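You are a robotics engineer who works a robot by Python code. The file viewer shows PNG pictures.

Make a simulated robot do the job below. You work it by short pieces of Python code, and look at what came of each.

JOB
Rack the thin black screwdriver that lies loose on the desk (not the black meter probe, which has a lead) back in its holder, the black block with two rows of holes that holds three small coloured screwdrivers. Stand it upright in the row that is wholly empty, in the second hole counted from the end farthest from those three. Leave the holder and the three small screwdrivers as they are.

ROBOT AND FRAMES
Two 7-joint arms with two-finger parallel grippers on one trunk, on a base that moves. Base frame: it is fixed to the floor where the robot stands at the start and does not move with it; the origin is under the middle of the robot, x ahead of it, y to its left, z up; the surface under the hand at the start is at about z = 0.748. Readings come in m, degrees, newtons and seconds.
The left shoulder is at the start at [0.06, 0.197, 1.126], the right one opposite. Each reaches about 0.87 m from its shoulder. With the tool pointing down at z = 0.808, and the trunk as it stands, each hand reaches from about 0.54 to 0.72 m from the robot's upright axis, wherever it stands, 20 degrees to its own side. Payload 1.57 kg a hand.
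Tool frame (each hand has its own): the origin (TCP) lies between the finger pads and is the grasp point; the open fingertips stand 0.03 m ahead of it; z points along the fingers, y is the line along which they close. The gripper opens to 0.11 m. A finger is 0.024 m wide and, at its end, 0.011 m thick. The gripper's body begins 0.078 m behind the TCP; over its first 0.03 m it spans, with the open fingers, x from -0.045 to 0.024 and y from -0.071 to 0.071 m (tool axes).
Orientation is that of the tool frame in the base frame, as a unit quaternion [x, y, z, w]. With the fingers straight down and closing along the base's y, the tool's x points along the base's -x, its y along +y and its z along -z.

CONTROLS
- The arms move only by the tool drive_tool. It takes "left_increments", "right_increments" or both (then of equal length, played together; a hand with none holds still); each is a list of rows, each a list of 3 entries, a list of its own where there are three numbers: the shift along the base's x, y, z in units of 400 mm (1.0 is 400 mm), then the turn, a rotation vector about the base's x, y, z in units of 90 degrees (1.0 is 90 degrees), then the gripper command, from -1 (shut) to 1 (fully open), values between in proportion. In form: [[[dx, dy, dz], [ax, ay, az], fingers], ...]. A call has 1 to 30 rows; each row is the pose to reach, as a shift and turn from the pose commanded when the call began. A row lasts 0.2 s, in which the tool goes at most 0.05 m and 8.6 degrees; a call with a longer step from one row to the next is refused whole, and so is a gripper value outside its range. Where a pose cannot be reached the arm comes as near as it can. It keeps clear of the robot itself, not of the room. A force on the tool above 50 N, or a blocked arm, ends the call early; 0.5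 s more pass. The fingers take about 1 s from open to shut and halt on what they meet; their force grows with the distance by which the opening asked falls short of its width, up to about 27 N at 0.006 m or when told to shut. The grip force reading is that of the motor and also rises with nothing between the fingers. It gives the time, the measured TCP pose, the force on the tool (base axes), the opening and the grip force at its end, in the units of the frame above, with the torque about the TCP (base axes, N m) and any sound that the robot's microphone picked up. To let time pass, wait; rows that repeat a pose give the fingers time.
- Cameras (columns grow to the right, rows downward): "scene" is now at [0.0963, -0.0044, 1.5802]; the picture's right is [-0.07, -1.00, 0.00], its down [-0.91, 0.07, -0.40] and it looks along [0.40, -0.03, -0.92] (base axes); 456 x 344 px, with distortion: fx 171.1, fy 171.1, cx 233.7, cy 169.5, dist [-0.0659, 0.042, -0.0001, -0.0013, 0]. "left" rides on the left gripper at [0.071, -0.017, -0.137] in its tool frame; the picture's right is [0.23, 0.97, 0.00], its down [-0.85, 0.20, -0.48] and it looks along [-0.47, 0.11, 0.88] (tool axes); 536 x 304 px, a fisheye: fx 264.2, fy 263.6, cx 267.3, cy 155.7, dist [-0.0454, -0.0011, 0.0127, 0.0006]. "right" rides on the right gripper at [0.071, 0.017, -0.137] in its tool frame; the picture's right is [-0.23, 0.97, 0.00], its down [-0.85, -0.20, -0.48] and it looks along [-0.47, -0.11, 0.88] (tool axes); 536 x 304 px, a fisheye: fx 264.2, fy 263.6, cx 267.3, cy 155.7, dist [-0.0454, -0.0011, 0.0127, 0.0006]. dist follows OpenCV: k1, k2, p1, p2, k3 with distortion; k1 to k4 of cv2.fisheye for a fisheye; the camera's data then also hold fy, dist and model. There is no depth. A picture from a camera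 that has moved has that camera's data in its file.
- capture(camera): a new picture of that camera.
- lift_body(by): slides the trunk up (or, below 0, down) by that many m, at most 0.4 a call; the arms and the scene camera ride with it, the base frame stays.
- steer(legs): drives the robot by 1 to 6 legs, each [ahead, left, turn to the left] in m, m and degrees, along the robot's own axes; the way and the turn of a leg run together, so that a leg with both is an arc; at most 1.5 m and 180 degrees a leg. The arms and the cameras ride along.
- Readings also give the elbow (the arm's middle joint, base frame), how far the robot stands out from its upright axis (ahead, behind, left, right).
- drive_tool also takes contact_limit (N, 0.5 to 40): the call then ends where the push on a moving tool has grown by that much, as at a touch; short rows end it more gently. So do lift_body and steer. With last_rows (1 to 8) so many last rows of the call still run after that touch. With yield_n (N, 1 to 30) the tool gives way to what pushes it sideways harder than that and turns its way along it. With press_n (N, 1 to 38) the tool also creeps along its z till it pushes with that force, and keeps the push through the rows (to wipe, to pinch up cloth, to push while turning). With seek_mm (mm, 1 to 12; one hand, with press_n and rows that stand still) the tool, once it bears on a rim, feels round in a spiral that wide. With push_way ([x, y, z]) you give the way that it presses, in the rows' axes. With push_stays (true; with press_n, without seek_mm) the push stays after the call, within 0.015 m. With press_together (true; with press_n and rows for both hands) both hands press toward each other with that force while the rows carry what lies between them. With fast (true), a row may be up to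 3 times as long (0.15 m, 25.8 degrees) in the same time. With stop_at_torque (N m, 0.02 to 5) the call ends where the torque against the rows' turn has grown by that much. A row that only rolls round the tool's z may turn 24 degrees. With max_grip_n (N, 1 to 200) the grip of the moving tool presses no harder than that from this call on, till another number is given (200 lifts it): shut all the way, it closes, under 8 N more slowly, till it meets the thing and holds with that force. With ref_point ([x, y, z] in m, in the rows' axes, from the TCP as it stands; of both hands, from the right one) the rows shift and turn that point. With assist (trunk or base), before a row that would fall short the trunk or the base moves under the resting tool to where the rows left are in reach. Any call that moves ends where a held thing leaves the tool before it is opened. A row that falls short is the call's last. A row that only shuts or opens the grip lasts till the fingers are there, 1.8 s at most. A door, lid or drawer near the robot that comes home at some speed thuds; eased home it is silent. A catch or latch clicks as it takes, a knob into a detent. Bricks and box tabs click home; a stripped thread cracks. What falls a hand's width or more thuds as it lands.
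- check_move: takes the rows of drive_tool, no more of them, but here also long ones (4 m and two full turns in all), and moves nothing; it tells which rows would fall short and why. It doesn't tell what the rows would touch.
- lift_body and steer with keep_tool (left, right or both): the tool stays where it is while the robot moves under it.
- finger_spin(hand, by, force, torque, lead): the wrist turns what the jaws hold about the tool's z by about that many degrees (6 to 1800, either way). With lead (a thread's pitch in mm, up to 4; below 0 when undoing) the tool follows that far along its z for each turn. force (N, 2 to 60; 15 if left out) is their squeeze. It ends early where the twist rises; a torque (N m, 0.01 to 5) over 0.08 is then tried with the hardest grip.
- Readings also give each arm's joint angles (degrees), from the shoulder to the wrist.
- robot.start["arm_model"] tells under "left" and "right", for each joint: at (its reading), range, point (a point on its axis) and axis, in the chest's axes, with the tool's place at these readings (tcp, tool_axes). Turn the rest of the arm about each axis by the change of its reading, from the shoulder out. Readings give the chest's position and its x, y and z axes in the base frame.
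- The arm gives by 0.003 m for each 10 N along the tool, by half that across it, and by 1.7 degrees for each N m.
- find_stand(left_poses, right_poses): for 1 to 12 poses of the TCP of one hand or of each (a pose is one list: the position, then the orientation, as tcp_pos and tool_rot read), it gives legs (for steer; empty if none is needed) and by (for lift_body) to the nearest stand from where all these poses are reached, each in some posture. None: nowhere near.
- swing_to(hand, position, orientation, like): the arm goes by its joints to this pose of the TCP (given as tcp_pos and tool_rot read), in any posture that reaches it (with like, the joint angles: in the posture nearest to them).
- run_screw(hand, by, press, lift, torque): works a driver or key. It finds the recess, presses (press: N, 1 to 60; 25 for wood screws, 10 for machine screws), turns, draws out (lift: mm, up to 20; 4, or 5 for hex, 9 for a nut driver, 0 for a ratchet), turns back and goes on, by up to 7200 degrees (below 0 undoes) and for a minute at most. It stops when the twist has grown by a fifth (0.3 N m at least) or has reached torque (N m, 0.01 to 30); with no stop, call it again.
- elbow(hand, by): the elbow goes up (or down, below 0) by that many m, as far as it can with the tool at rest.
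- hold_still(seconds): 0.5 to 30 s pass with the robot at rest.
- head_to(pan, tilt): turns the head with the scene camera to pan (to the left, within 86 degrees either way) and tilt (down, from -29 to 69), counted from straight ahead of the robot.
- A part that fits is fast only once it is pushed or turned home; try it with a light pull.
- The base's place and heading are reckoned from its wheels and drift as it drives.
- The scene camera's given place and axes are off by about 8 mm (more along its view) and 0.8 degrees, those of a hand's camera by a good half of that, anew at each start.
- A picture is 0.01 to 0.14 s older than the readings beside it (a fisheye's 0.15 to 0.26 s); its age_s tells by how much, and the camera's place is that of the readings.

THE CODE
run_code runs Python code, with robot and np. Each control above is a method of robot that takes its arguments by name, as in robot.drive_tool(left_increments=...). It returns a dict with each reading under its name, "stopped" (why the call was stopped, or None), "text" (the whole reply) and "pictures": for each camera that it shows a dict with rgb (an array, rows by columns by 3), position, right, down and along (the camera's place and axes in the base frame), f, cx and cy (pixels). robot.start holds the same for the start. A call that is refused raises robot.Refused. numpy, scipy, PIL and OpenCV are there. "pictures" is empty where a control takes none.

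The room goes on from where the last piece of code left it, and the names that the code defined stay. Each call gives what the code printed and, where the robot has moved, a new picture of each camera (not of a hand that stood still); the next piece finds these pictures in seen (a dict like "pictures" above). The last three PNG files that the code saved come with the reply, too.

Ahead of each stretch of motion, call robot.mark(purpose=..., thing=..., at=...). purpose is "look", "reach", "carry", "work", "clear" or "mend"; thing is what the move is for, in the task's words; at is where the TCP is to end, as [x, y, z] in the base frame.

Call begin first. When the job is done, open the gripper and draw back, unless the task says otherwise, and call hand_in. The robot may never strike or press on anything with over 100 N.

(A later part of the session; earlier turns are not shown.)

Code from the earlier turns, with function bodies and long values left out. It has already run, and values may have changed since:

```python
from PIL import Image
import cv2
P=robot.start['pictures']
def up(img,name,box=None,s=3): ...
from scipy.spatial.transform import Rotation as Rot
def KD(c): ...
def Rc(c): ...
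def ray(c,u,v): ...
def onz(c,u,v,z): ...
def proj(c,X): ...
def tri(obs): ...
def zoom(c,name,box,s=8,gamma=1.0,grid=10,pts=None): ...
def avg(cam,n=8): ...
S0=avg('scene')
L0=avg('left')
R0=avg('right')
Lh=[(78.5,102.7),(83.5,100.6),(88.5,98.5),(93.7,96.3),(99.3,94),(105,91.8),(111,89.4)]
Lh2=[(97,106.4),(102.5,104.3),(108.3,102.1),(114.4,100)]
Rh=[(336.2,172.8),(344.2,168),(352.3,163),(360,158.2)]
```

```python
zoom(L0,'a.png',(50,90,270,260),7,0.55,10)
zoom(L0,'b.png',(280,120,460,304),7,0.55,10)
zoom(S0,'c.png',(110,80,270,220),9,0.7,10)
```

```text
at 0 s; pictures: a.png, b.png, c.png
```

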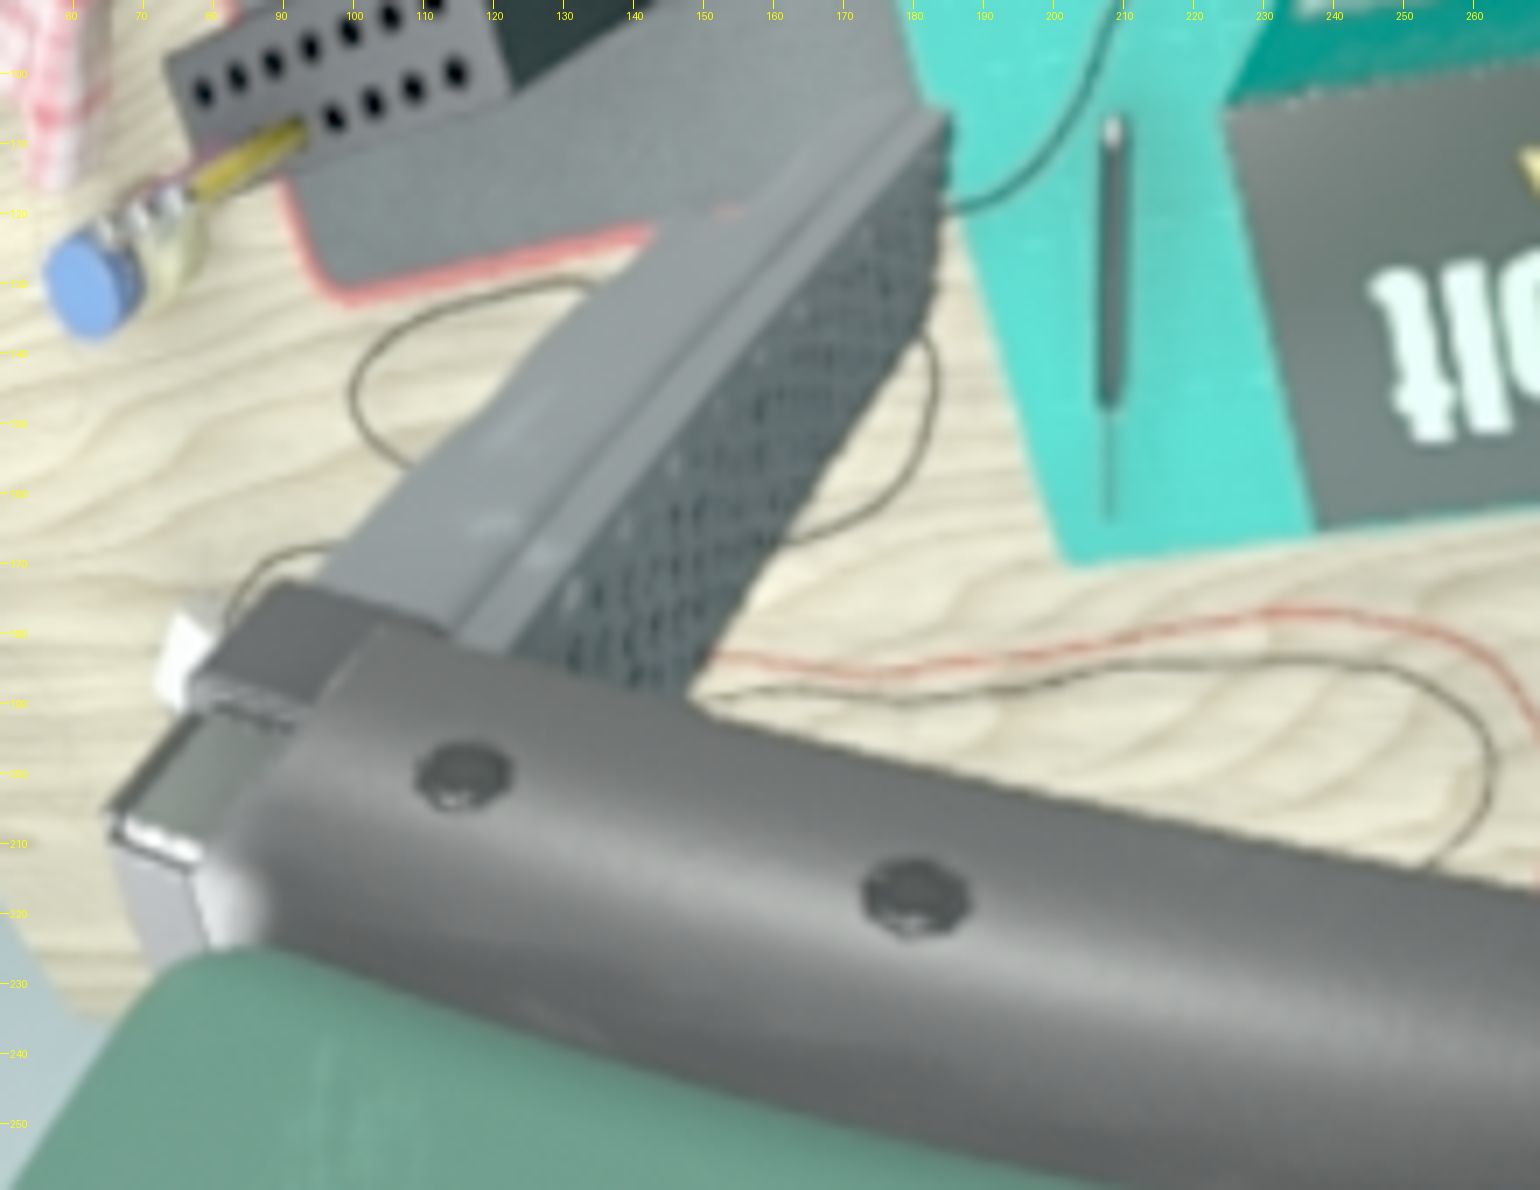

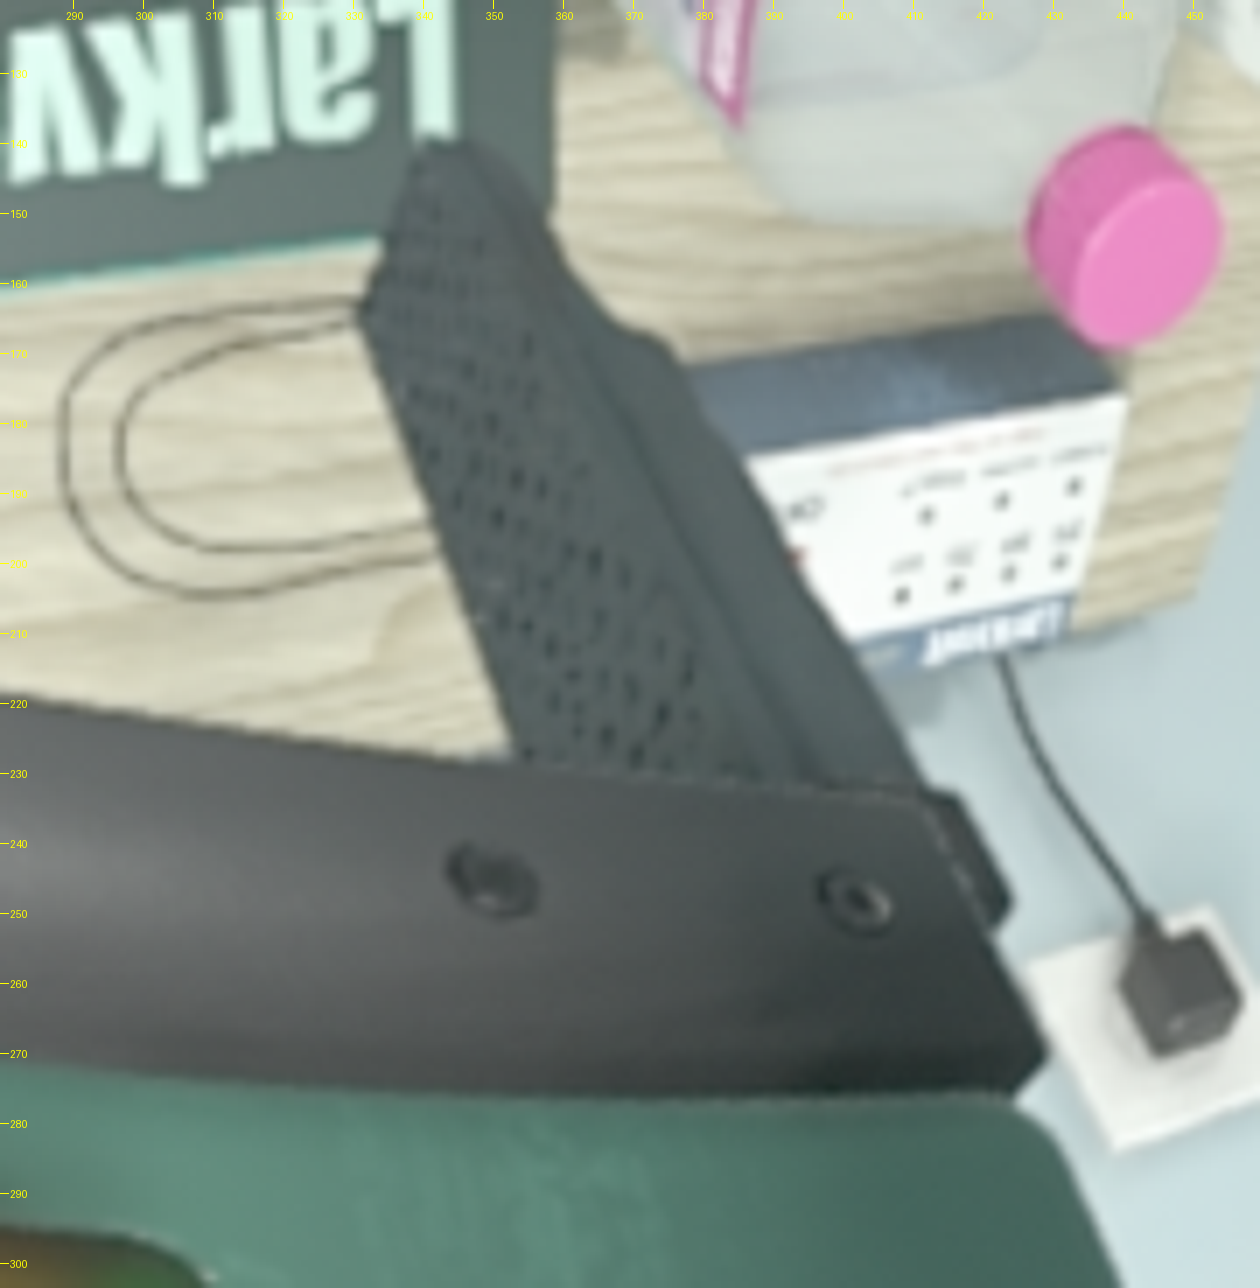

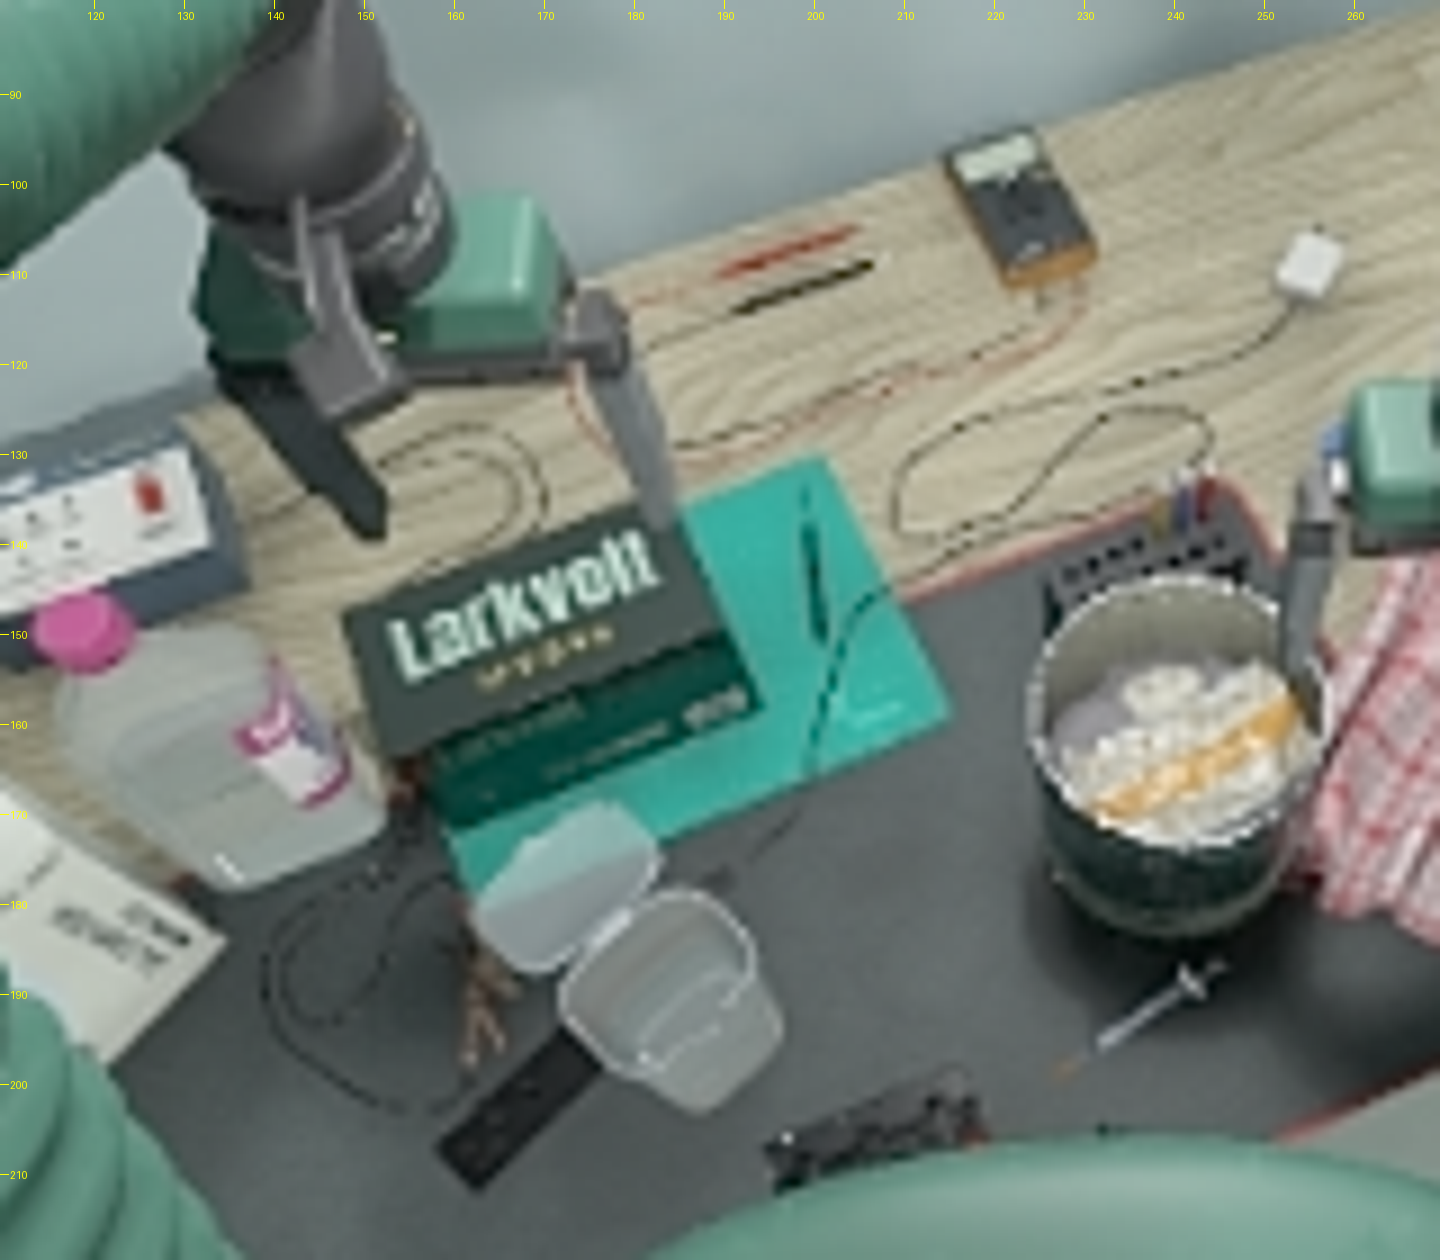

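```python
st=robot.start
def T(r,h='left'): return np.array(r[h+'_tcp_pos']),Rot.from_quat(r[h+'_tool_rot']).as_matrix()
p0,Rt0=T(st)
def toolray(c,r,u,v,h='left'):
    p,R=T(r,h);o,d=ray(c,u,v);return R.T@(o-p),R.T@d
def toolplane(c,r,u,v,ax,val,h='left'):
    o,d=toolray(c,r,u,v,h);return o+d*(val-o[ax])/d[ax]
for uv in [(185.3,106),(183.5,128),(181,137),(161,167),(147.5,189),(122,183)]: print('-y',uv,toolplane(L0,st,*uv,1,-0.0552))
for uv in [(339.5,140),(331,164),(353,228),(388,231)]: print('+y',uv,toolplane(L0,st,*uv,1,0.0552))
for uv in [(104,179),(411,233),(429,270),(78,213),(267,217),(83,225),(425,277)]: print('rail',uv,toolplane(L0,st,*uv,0,0.02),toolplane(L0,st,*uv,2,-0.078))
# tin rim
from scipy.optimize import least_squares
rimR=[(303.5,90),(310,60),(330,32),(365,23.5),(400,35),(420,58),(428,88),(421,117),(410,133),(365,154.5),(340,150.5),(320,137),(307,113)]
rimL=[(39,30),(42,55),(52,73),(70,80),(85,77),(97,66),(106,48),(110,25),(107,5)]
def f(x): return [np.linalg.norm(onz(c,*p,x[2])[:2]-x[:2])-x[3] for c,ps in((R0,rimR),(L0,rimL)) for p in ps]
s=least_squares(f,[.43,-.08,.9,.07]);print('tin',s.x,np.abs(s.fun).max())
print('lid tab',tri([(L0,315,37),(R0,521,49)]),tri([(L0,315,37),(S0,168,173)]))
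print('hinge',tri([(R0,511,17),(S0,177,182.5)]))
print('bottle cap',tri([(L0,442,158),(S0,118,149)]))
print('box corner',tri([(L0,359,90),(S0,153,164)]))
```

```text
-y (185.3, 106) [ 0.0123 -0.0552  0.0136]
-y (183.5, 128) [-0.0037 -0.0552  0.0152]
-y (181, 137) [-0.0083 -0.0552  0.0108]
-y (161, 167) [-0.0081 -0.0552 -0.0273]
-y (147.5, 189) [-0.0083 -0.0552 -0.0471]
-y (122, 183) [ 0.0122 -0.0552 -0.0713]
+y (339.5, 140) [0.0028 0.0552 0.0366]
+y (331, 164) [-0.0178  0.0552  0.0352]
+y (353, 228) [-0.0197  0.0552 -0.0346]
+y (388, 231) [ 0.0042  0.0552 -0.0618]
rail (104, 179) [ 0.02   -0.0566 -0.0809] [ 0.0175 -0.0586 -0.078 ]
rail (411, 233) [ 0.02    0.0492 -0.0802] [ 0.0181  0.0517 -0.078 ]
rail (429, 270) [ 0.02    0.0489 -0.0983] [-0.0053  0.0816 -0.078 ]
rail (78, 213) [ 0.02   -0.0564 -0.0977] [-0.0043 -0.0759 -0.078 ]
rail (267, 217) [ 0.02   -0.0045 -0.0811] [ 0.0173 -0.0039 -0.078 ]
rail (83, 225) [ 0.02   -0.0526 -0.101 ] [-0.0108 -0.075  -0.078 ]
rail (425, 277) [ 0.02    0.0454 -0.1011] [-0.011   0.0834 -0.078 ]
tin [ 0.4295 -0.0691  0.9067  0.0732] 0.005057411893345604
lid tab (array([0.4024, 0.2594, 0.8561]), [0.0018883582126079373, 0.0018883582126078694]) (array([0.4024, 0.2568, 0.8933]), [0.004811728338160784, 0.004811728338160689])
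hinge (array([0.3548, 0.2238, 0.867 ]), [0.008673313263114837, 0.008673313263114695])
bottle cap (array([0.4922, 0.4533, 0.9584]), [0.007975208048914967, 0.007975208048915059])
box corner (array([0.4515, 0.3301, 0.8903]), [0.0042926507066034, 0.004292650706603487])
at 0 s; pictures: none, as the robot has not moved
```

```python
from scipy.spatial.transform import Slerp
def Rtool(tilt,head,roll=0):
    # tool z tilted from straight down toward heading; roll about heading axis
    base=np.diag([-1.,1,-1])
    return Rot.from_euler('z',head,degrees=True).as_matrix()@Rot.from_euler('x',roll,degrees=True).as_matrix()@Rot.from_euler('y',-tilt,degrees=True).as_matrix()@base
def g(w): return float(np.clip(2*w/0.11-1,-1,1))
cmd={'p':p0.copy(),'R':Rt0.copy(),'w':0.11}
def row(p,R,w,c=None):
    c=c or cmd
    return [list(map(float,(p-c['p'])/0.4)),list(map(float,Rot.from_matrix(R@c['R'].T).as_rotvec(degrees=True)/90)),g(w)]
def ease(n):
    t=np.arange(1,n+1)/n; return 0.5*(t*t*(3-2*t))+0.5*t
def line(p,R,w,n=None,v=0.035,wfast=1.0):
    ang=np.degrees(Rot.from_matrix(R@cmd['R'].T).magnitude());d=np.linalg.norm(p-cmd['p'])
    n=n or max(2,int(np.ceil(1.25*max(d/v,ang/7))))
    sl=Slerp([0,1],Rot.from_matrix([cmd['R'],R]))
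    return [row(cmd['p']+s*(p-cmd['p']),sl(min(s,1)).as_matrix(),cmd['w']+min(1,s*wfast)*(w-cmd['w'])) for s in ease(n)]
def show(r):
    for k in ['stopped','time_s','left_tcp_pos','left_tool_rot','left_force','left_torque','left_gripper_width','left_grip_force','left_joint angles','left_elbow','chest position','robot x, y, heading']: print(k,r.get(k))
    for k in r:
        if 'sound' in k: print(k,r[k])
Rg=Rtool(40,8)
G=np.array([0.582,0.131,0.756]);gt=np.array([0.009,0,0.027])
pg=G-Rg@gt;pre=pg-0.12*Rg[:,2]
print(Rg,pg,pre)
Rp=Rtool(50,-70)
tipd=np.array([-np.cos(np.radians(40)),0,np.sin(np.radians(40))])
print('tip dir at pick',Rg@tipd,'at place',Rp@tipd, Rtool(-50,110)@tipd, Rtool(-50,110))
```

```text
[[-0.7586 -0.1392  0.6365]
 [-0.1066  0.9903  0.0895]
 [-0.6428  0.     -0.766 ]] [0.5716 0.1295 0.7825] [0.4953 0.1188 0.8744]
tip dir at pick [ 0.9903  0.1392 -0.    ] at place [ 0.3368 -0.9254  0.1736] [ 0. -0. -1.] [[ 0.2198 -0.9397  0.262 ]
 [-0.604  -0.342  -0.7198]
 [ 0.766   0.     -0.6428]]
at 0 s; pictures: none, as the robot has not moved
```

```python
H=np.array([0.539,-0.042,0.83])
for hd in (110,120):
    Rp=Rtool(-50,hd)
    pa=H+np.array([0,0,0.125])-Rp@gt; pb=H+np.array([0,0,0.035])-Rp@gt
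    rows=[row(pre,Rg,.025),row(pg,Rg,.025),row(pre+[0,0,.04],Rg,0),row(pa,Rp,0),row(pb,Rp,0)]
    print(np.degrees(Rot.from_matrix(Rp@Rg.T).magnitude()),pa,pb)
    r=robot.check_move(left_increments=rows);print(r['text'])
# own FK/IK
am=st['arm_model']['left']
chest=np.array(st['chest position']);CA=np.array(st['chest axes']).T
def fk(q):
    R=np.eye(3);t=np.zeros(3);pts=[]
    for i in range(7):
        a=np.array(am['axis'][i]);a/=np.linalg.norm(a);p=np.array(am['point'][i])
        pts.append(chest+CA@(R@p+t))
        Ri=Rot.from_rotvec(a*np.radians(q[i]-am['at'][i])).as_matrix()
        t=t+R@(p-Ri@p);R=R@Ri
    return chest+CA@(R@np.array(am['tcp'])+t),CA@R@np.array(am['tool_axes']).T,pts
def ik(p,R,q0):
    def f(q):
        a,b,_=fk(q);return np.r_[(a-p)*1000,Rot.from_matrix(b@R.T).as_rotvec(degrees=True)*3,(q-q0)*0.02]
    return least_squares(f,q0,bounds=np.array(am['range']).T).x
def simpath(ws,q,n=8):
    for (p1,R1),(p2,R2) in zip(ws[:-1],ws[1:]):
        sl=Slerp([0,1],Rot.from_matrix([R1,R2]))
        for s in np.linspace(0,1,n+1)[1:]:
            q=ik(p1+s*(p2-p1),sl(s).as_matrix(),q)
        print(q.round(0),'elbow',fk(q)[2][3],'wrist',fk(q)[2][5])
Rp=Rtool(-50,110);pa=H+np.array([0,0,0.125])-Rp@gt; pb=H+np.array([0,0,0.035])-Rp@gt
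simpath([(p0,Rt0),(pre,Rg),(pg,Rg),(pre+[0,0,.04],Rg),(pa,Rp),(pb,Rp)],np.array(st['left_joint angles']))
```

```text
127.15374268007297 [ 0.5299 -0.0171  0.9655] [ 0.5299 -0.0171  0.8755]
every row is in reach
133.41701870279388 [ 0.5258 -0.0191  0.9655] [ 0.5258 -0.0191  0.8755]
every row is in reach
[-50.  41. -32. 134.   8. -24.  30.] elbow [0.2201 0.0367 1.3412] wrist [0.3406 0.0971 1.0605]
[-37.  61. -25. 113.   4. -25.  34.] elbow [0.2992 0.0375 1.2481] wrist [0.4169 0.1078 0.9686]
[-54.  33. -38. 136.   8. -18.  28.] elbow [0.1912 0.0523 1.3701] wrist [0.3406 0.0971 1.1005]
[  3.  36.  10. 111.  79.  39.  47.] elbow [0.2688 0.2005 1.3586] wrist [0.4663 0.1578 1.1217]
[  4.  50.  12. 109.  90.  37.  29.] elbow [0.3186 0.2085 1.3011] wrist [0.4663 0.1578 1.0317]
at 0 s; pictures: scene
```

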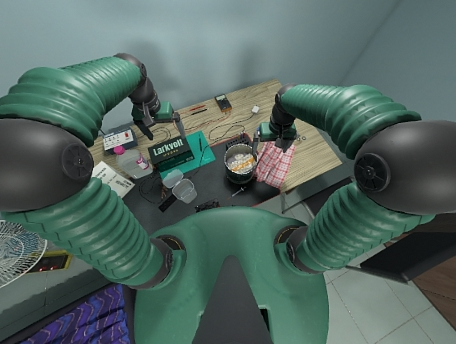

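```python
def go(p,R,w,rows=None,**k):
    rows=rows or line(p,R,w)
    r=robot.drive_tool(left_increments=rows,**k)
    if r['stopped']: cmd['p'],cmd['R']=T(r)
    else: cmd['p'],cmd['R']=np.array(p),np.array(R)
    cmd['w']=w;show(r);return r
robot.mark(purpose='reach',thing='thin black screwdriver',at=[float(x) for x in pg])
pre=pg-0.11*Rg[:,2]+[0,0,0.01]
r1=go(pre,Rg,0.022)
L1=avg('left');S1=avg('scene',4);R1=avg('right',4)
zoom(L1,'a.png',(0,0,536,304),3,0.7,20)
```

```text
stopped None
time_s 4.2
left_tcp_pos [0.5009, 0.1202, 0.8788]
left_tool_rot [-0.064, 0.938, 0.021, 0.341]
left_force [0.3, -0.1, 0.0]
left_torque [0.0, -0.03, 0.01]
left_gripper_width 0.0219
left_grip_force 0.0
left_joint angles [11.8, 40.3, 33.1, 134.1, -133.4, 43.3, 145.6]
left_elbow [0.2814, 0.223, 1.3455]
chest position [0.0024, 0.0006, 1.1254]
robot x, y, heading [-0.0011, -0.0003, 0.2]
at 4 s; pictures: scene, left, a.png
```

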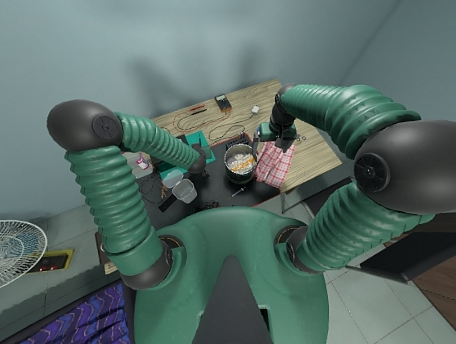

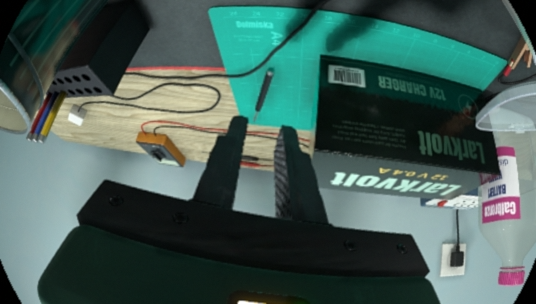

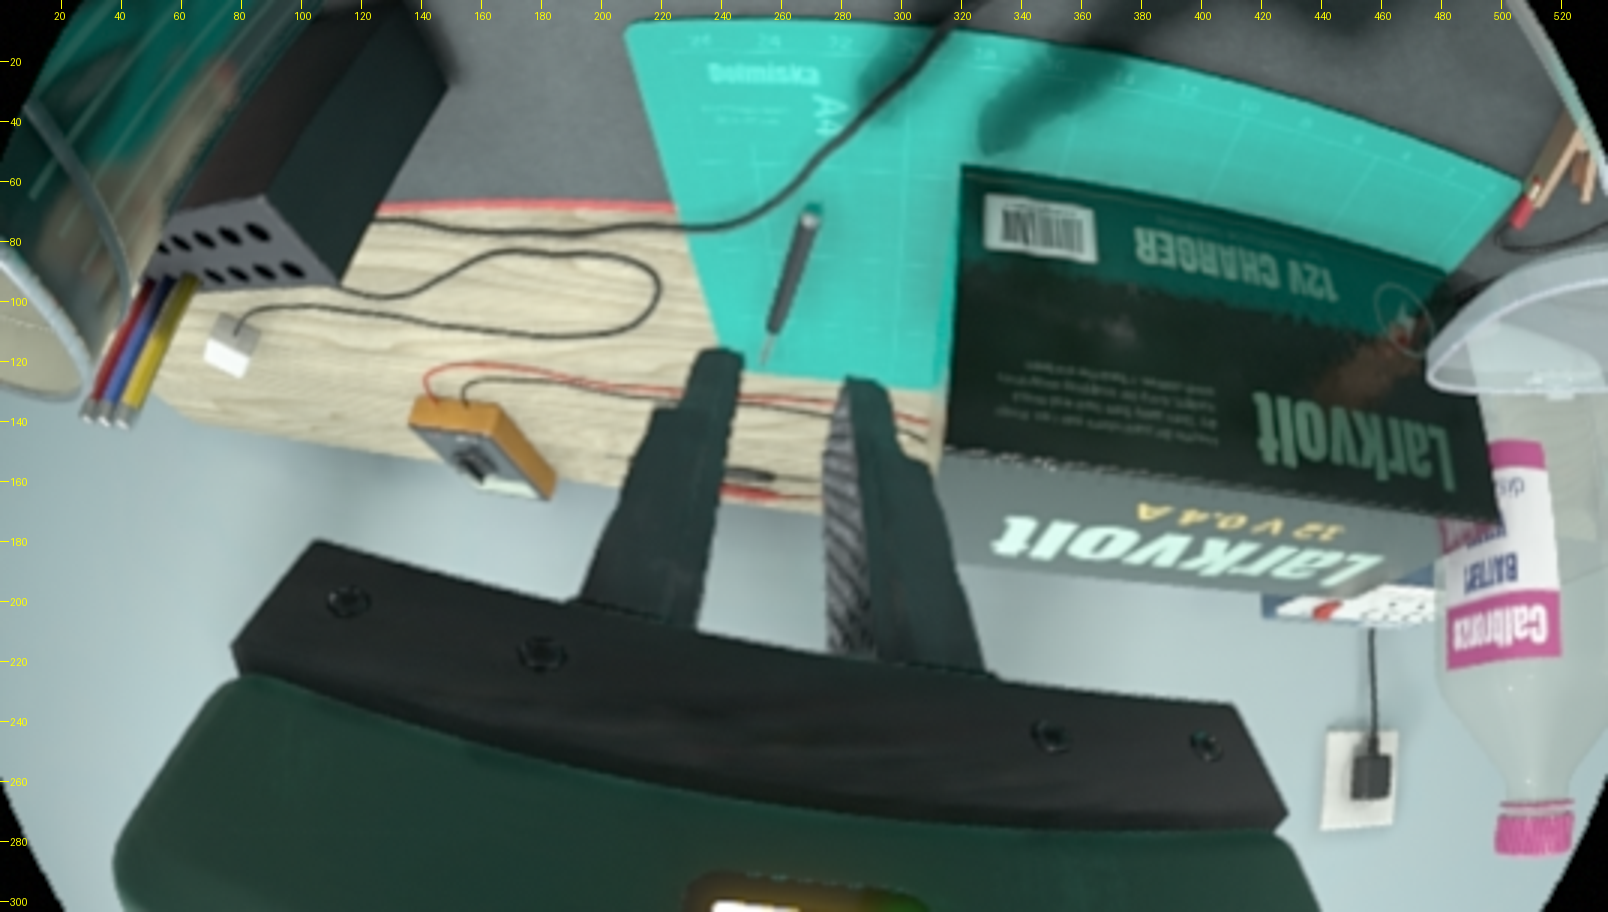

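```python
zoom(L1,'a.png',(15,15,165,150),9,0.6,10)
zoom(L1,'b.png',(200,0,380,165),8,0.6,10)
zoom(L0,'c.png',(165,35,370,180),8,0.6,10)
```

```text
at 4 s; pictures: a.png, b.png, c.png
```

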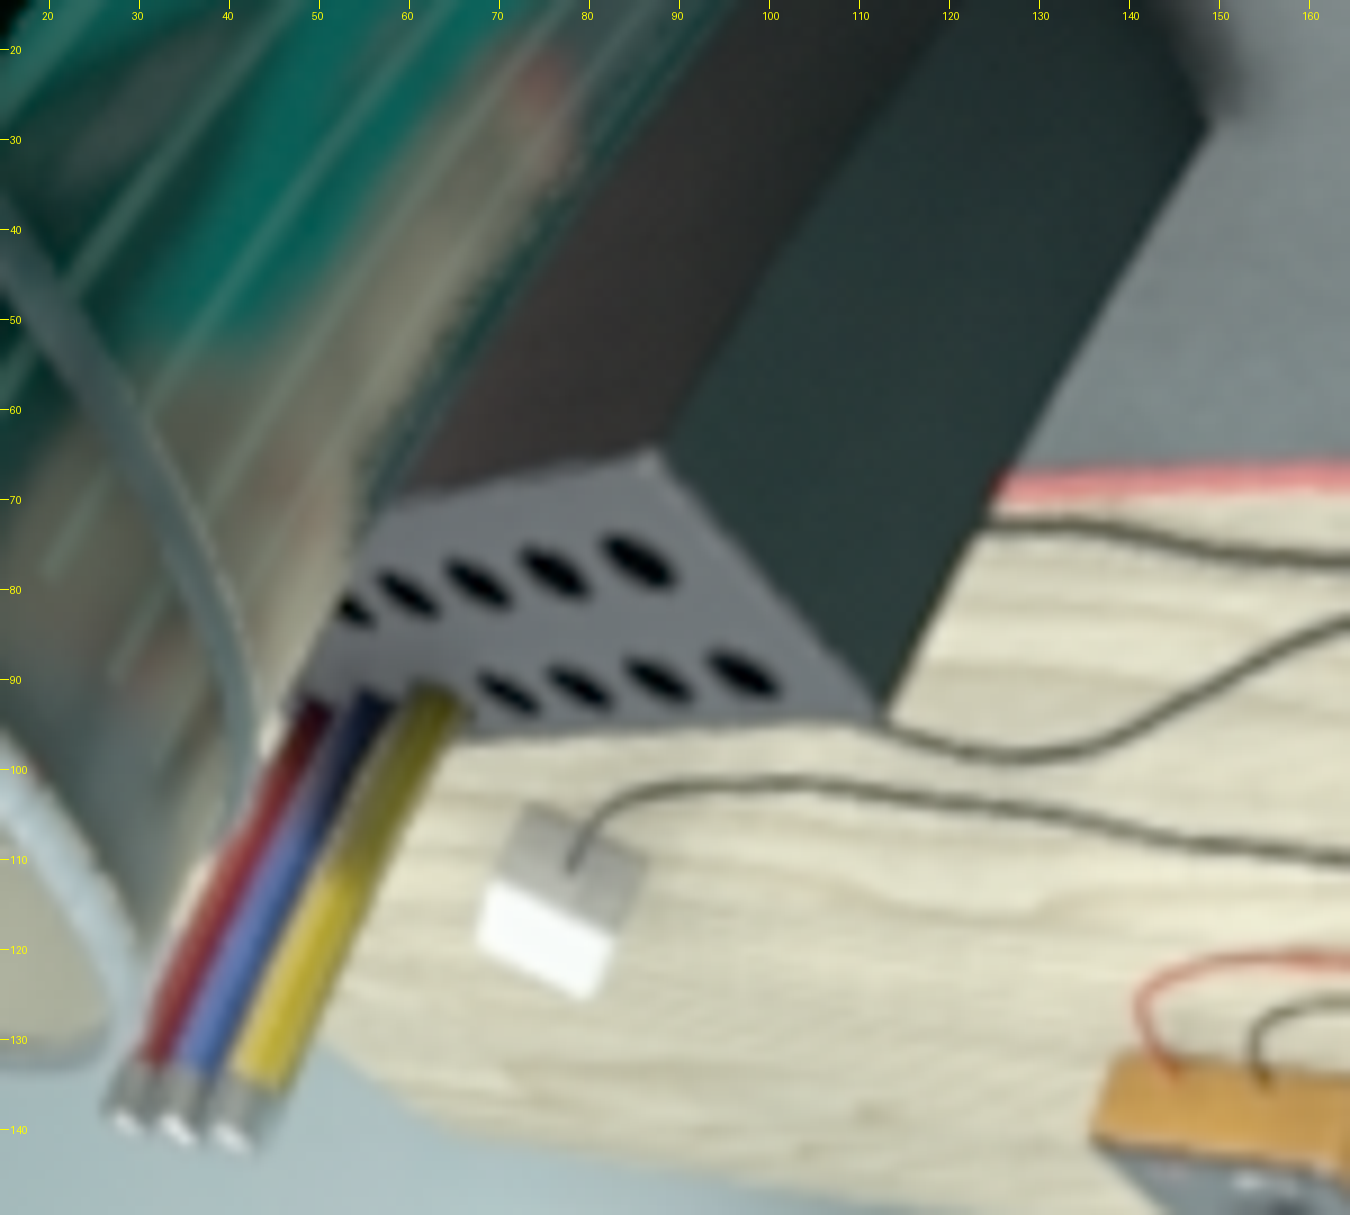

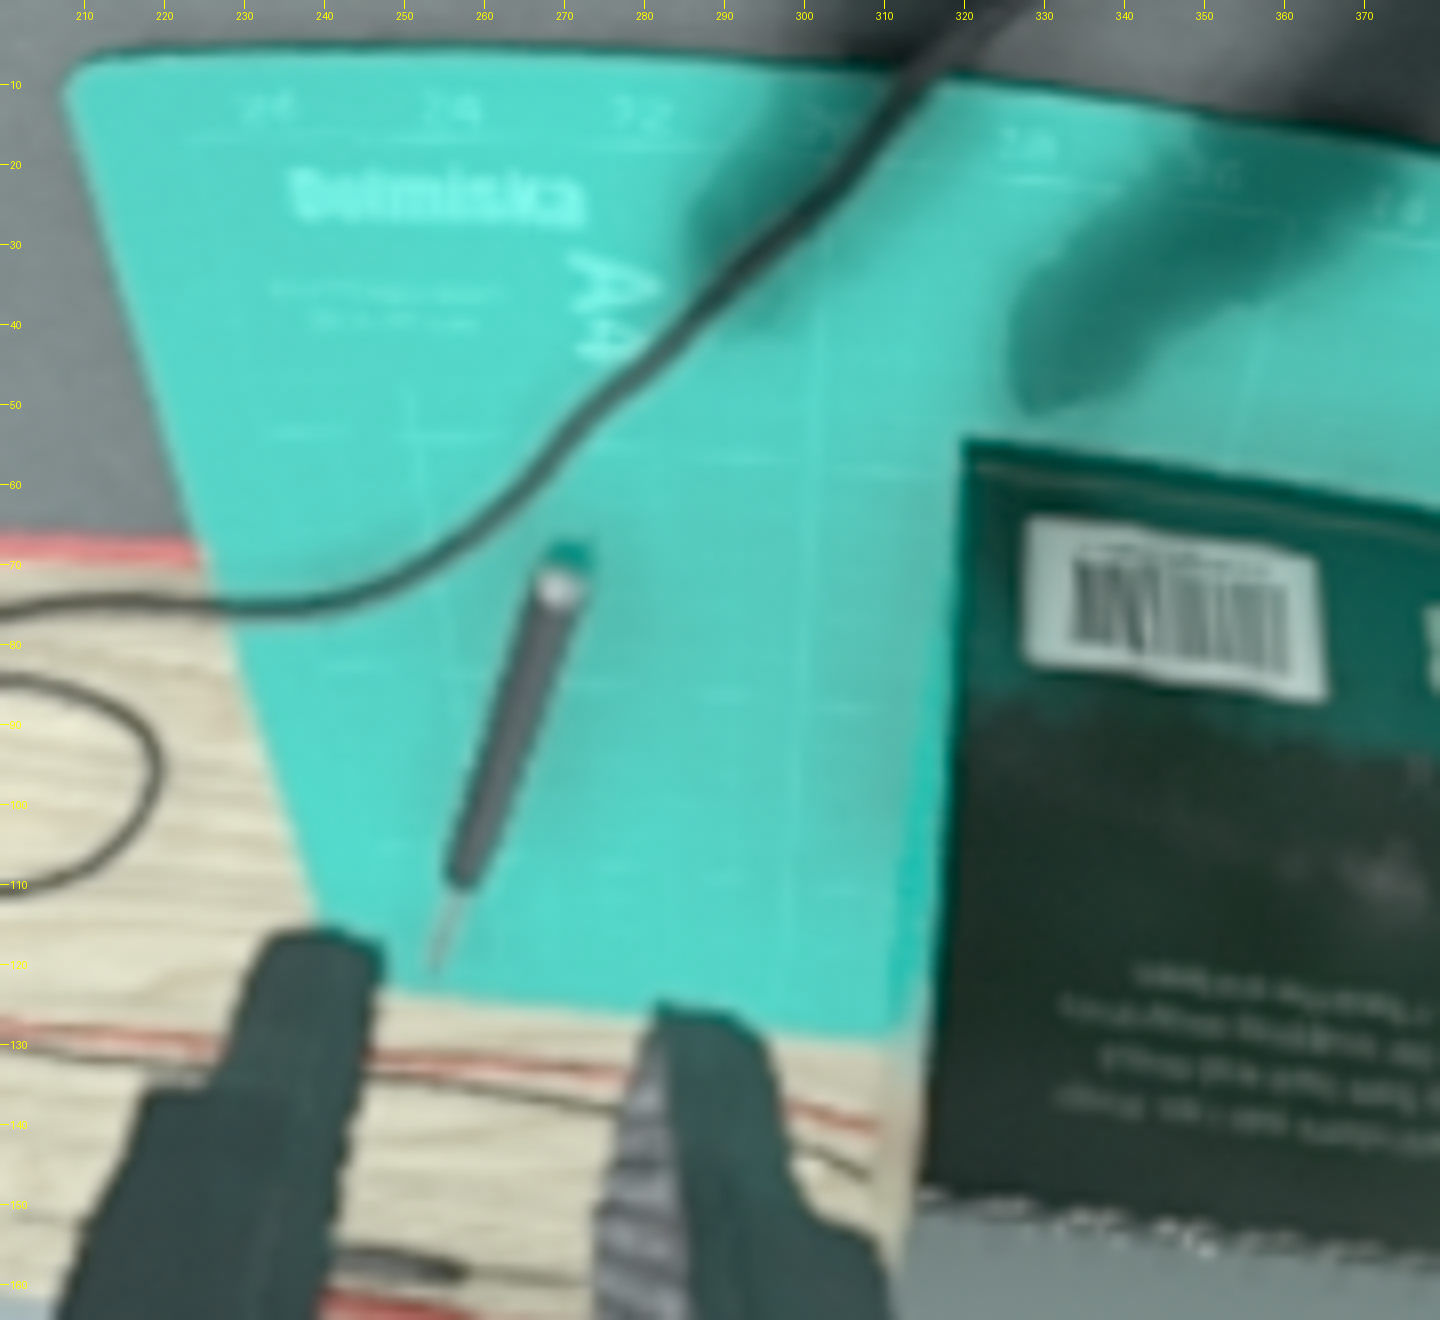

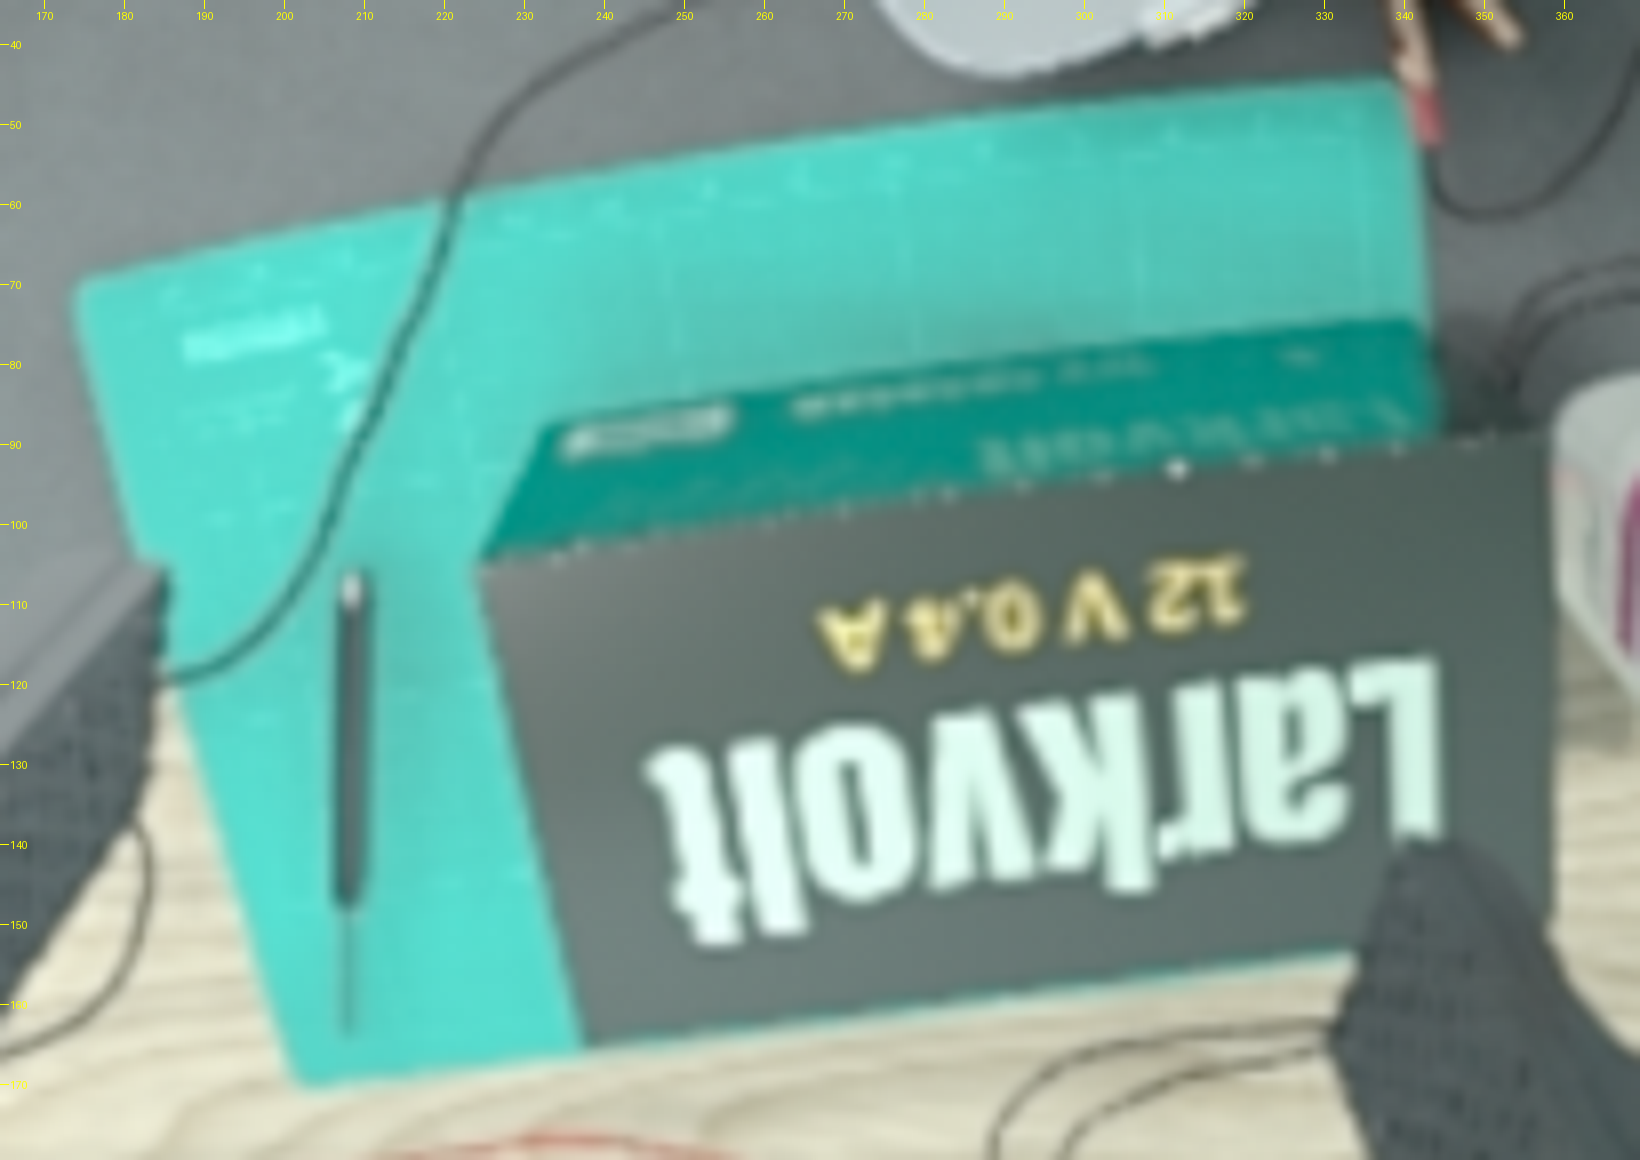

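```python
def centroid(c,u,v,r=4):
    im=c['rgb'].mean(2);s=6
    x0,y0=int(round(u))-r-3,int(round(v))-r-3;n=2*r+7
    sub=cv2.resize(im[y0:y0+n,x0:x0+n].astype(np.float32),None,fx=s,fy=s,interpolation=cv2.INTER_CUBIC)
    cu,cv_=int((u-x0+.5)*s),int((v-y0+.5)*s)
    th=(sub[cv_,cu]+np.percentile(sub,65))/2
    _,lab=cv2.connectedComponents((sub<th).astype(np.uint8));ys,xs=np.nonzero(lab==lab[cv_,cu])
    return (round((xs.mean()+.5)/s-.5+x0,2),round((ys.mean()+.5)/s-.5+y0,2))
views={'L0':(L0,st,'left'),'R0':(R0,st,'right'),'L1':(L1,r1,'left')}
obs={}
def add(v,name,uv,sg=0.5): obs.setdefault(name,{})[v]=(uv,sg)
for i,p in enumerate(Lh): add('L0',f'a{i}',centroid(L0,*p,3),.3)
for i,p in enumerate(Lh2): add('L0',f'b{i+3}',centroid(L0,*p,3),.3)
for i,p in enumerate(Rh): add('R0',f'a{i}',centroid(R0,*p,3),.3)
add('R0','b3',centroid(R0,365.4,167,3),.3)
for n,p in dict(a6=(85.5,77),a5=(76.2,78.3),a4=(67.8,79.5),a3=(60,80.7),b6=(97.2,89.6),b5=(87.8,90.3),b4=(79.2,91),b3=(71.2,91.8)).items(): add('L1',n,centroid(L1,*p),.3)
for n,a,b in [('hc1',(115.7,79),(87.3,64.3)),('hc2',(122.7,102.7),(112.7,94.7)),('hb2',(143,89.7),(148.8,28.5)),
   ('boxtop',(223.8,104.8),(314.5,148.5)),('boxbase',(232.3,87.5),(319.8,54.3)),('boxtop2',(359,88.3),(499.5,173.3)),
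   ('text',(196.3,76.4),(254,24.3)),('mat2',(339.5,44.5),(507.5,60)),('handle_end',(207.9,148.3),(257,110.3)),('tip',(207.9,164),(253.6,121.3)),('cap',(208.4,108),(269.2,72))]:
    add('L0',n,a,.7);add('L1',n,b,.7)
add('R0','boxbase',(453.5,101),.7);add('R0','boxtop',(484.5,121.5),1);add('R0','handle_end',(439.5,159.3),.7);add('R0','cap',(440,125.5),1)
add('L0','boxtop3',(237.5,165.5),.7);add('R0','boxtop3',(488.5,162.5),1)
add('L0','hc0',(73,98),.7);add('R0','hc0',(324.5,170),.7)
print({k:v for k,v in obs.items() if k[0] in 'ab' and len(k)==2})
# tool features: (view,name,side,uv)
tobs=[('L0','f',-1,(185.5,106)),('L0','f',1,(339.5,139.5)),('L1','f',-1,(247.7,117.5)),('L1','f',1,(281.8,125)),
('L1','s1',-1,(115.7,200.3)),('L1','s1',1,(401.3,248)),('L1','s2',-1,(180,217.7)),('L1','s2',1,(349.5,245.3)),('L1','rc',-1,(104.5,179)),('L1','rc',1,(411,234)),
('R0','f',1,(347.5,98.5)),('R0','f',-1,(191,131.5)),('R0','s1',1,(415.3,188)),('R0','s2',1,(346.3,204.7)),('R0','s2',-1,(172.3,230.7)),('R0','s1',-1,(122.3,234.7))]
def corr(c,d):
    R=Rc(c);c2=dict(c);R2=R@Rot.from_rotvec(d[3:6]).as_matrix()
    c2['position']=np.array(c['position'])+R@d[:3];c2['right'],c2['down'],c2['along']=R2.T;return c2
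def holepos(h,n):
    a=np.array([np.cos(h[3]),np.sin(h[3]),0]);b=np.array([a[1],-a[0],0])
    return h[:3]+a*h[4]*(int(n[1])-5)+(b*h[5] if n[0]=='b' else 0)
ish=lambda n:len(n)==2 and n[0] in 'ab'
extra=[]
def BA(verbose=True):
    names=[n for n in obs if not ish(n) and len(obs[n])>1];vs=list(views)
    X0=[tri([(views[v][0],*o[0]) for v,o in obs[n].items()])[0] for n in names]
    x0=np.r_[np.zeros(12),[.539,-.042,.83,np.radians(113),.014,.019],[.011,.028,.02,.05,-.09,.02,.025,-.09,.02,.053,-.08],np.zeros(6*len(vs)),np.ravel(X0)]
    def unpack(x):
        d={'left':x[:6],'right':x[6:12]};h=x[12:18];t=x[18:29];e=x[29:29+6*len(vs)].reshape(-1,6)
        cams={v:corr(views[v][0],d[views[v][2]]+e[i]) for i,v in enumerate(vs)}
        return d,h,t,e,cams,dict(zip(names,x[29+6*len(vs):].reshape(-1,3)))
    def f(x,rep=False):
        d,h,t,e,cams,X=unpack(x);r=[];lab=[]
        for v in vs:
            Ps=[];uv=[];sg=[]
            for n in obs:
                if v in obs[n] and (ish(n) or n in X):
                    Ps.append(holepos(h,n) if ish(n) else X[n]);uv.append(obs[n][v][0]);sg.append(obs[n][v][1]);lab.append((v,n))
            p,R=T(views[v][1],views[v][2]);w=views[v][1][views[v][2]+'_gripper_width']
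            for vv,n,s,q in tobs:
                if vv!=v: continue
                a={'f':[t[0],w/2,t[1]],'s1':t[2:5],'s2':t[5:8],'rc':t[8:11]}[n]
                Ps.append(p+R@(np.array(a)*[1,s,1]));uv.append(q);sg.append(.7);lab.append((v,n,s))
            r.append(((proj(cams[v],Ps)-uv)/np.array(sg)[:,None]).ravel())
        if rep: return [(l,q.round(1)) for l,q in zip(lab,np.concatenate(r).reshape(-1,2)) if np.abs(q).max()>1.8]
        for k in d: r.append(d[k]/[.003,.003,.004,.007,.007,.007])
        r.append((e/[.0005,.0005,.0005,.0015,.0015,.0015]).ravel())
        r.append([(t[0]-.011)/.0015,(t[1]-.029)/.002])
        for fn in extra: r.append(np.atleast_1d(fn(h,X)))
        return np.concatenate(r)
    s=least_squares(f,x0,x_scale=0.002);cov=np.linalg.pinv(s.jac.T@s.jac);sd=np.sqrt(np.diag(cov))
    d,h,t,e,cams,X=unpack(s.x)
    if verbose:
        print('rms',np.sqrt(np.mean(s.fun**2)),f(s.x,True));print(d);print('holder',h,np.degrees(h[3]),'sd',sd[12:18]);print('tool',t)
        for n in X: print(n,X[n])
    return d,h,t,cams,X
dcal,hh,tt,cams,X=BA()
```

```text
{'a0': {'L0': ((np.float64(78.62), np.float64(102.85)), 0.3), 'R0': ((np.float64(336.46), np.float64(173.01)), 0.3)}, 'a1': {'L0': ((np.float64(83.45), np.float64(100.72)), 0.3), 'R0': ((np.float64(344.39), np.float64(168.14)), 0.3)}, 'a2': {'L0': ((np.float64(88.55), np.float64(98.66)), 0.3), 'R0': ((np.float64(352.41), np.float64(163.22)), 0.3)}, 'a3': {'L0': ((np.float64(93.84), np.float64(96.38)), 0.3), 'R0': ((np.float64(360.31), np.float64(158.49)), 0.3), 'L1': ((np.float64(59.86), np.float64(80.7)), 0.3)}, 'a4': {'L0': ((np.float64(99.47), np.float64(94.06)), 0.3), 'L1': ((np.float64(67.66), np.float64(79.49)), 0.3)}, 'a5': {'L0': ((np.float64(105.27), np.float64(91.92)), 0.3), 'L1': ((np.float64(76.17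), np.float64(78.22)), 0.3)}, 'a6': {'L0': ((np.float64(111.3), np.float64(89.53)), 0.3), 'L1': ((np.float64(85.48), np.float64(76.99)), 0.3)}, 'b3': {'L0': ((np.float64(97.25), np.float64(106.43)), 0.3), 'R0': ((np.float64(365.5), np.float64(167.19)), 0.3), 'L1': ((np.float64(71.04), np.float64(91.69)), 0.3)}, 'b4': {'L0': ((np.float64(102.83), np.float64(104.3)), 0.3), 'L1': ((np.float64(79.03), np.float64(90.97)), 0.3)}, 'b5': {'L0': ((np.float64(108.56), np.float64(102.19)), 0.3), 'L1': ((np.float64(87.74), np.float64(90.24)), 0.3)}, 'b6': {'L0': ((np.float64(114.63), np.float64(99.97)), 0.3), 'L1': ((np.float64(97.12), np.float64(89.57)), 0.3)}}
rms 0.45900956146024097 []
{'left': array([ 0.0054, -0.0024, -0.0035, -0.0041, -0.0059, -0.0016]), 'right': array([-0.0006,  0.0044,  0.0005, -0.0054, -0.0006, -0.0103])}
holder [ 0.5401 -0.043   0.8375  1.9844  0.014   0.0189] 113.69619162201329 sd [0.0012 0.0006 0.0011 0.0047 0.0001 0.0002]
tool [ 0.0116  0.0267  0.0234  0.0456 -0.0868  0.0236  0.0249 -0.087   0.0239
  0.0536 -0.0795]
hc1 [ 0.5156 -0.0224  0.8367]
hc2 [ 0.5538 -0.0059  0.8378]
hb2 [ 0.5563 -0.0077  0.7517]
boxtop [0.5221 0.1652 0.8535]
boxbase [0.5212 0.164  0.7557]
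boxtop2 [0.4524 0.3431 0.8531]
text [0.5137 0.0965 0.7549]
mat2 [0.4005 0.3249 0.7538]
handle_end [0.6474 0.1384 0.7596]
tip [0.6847 0.1429 0.7567]
cap [0.5663 0.1286 0.7599]
boxtop3 [0.6149 0.2014 0.8523]
hc0 [ 0.5616 -0.1241  0.834 ]
at 4 s; pictures: none, as the robot has not moved
```

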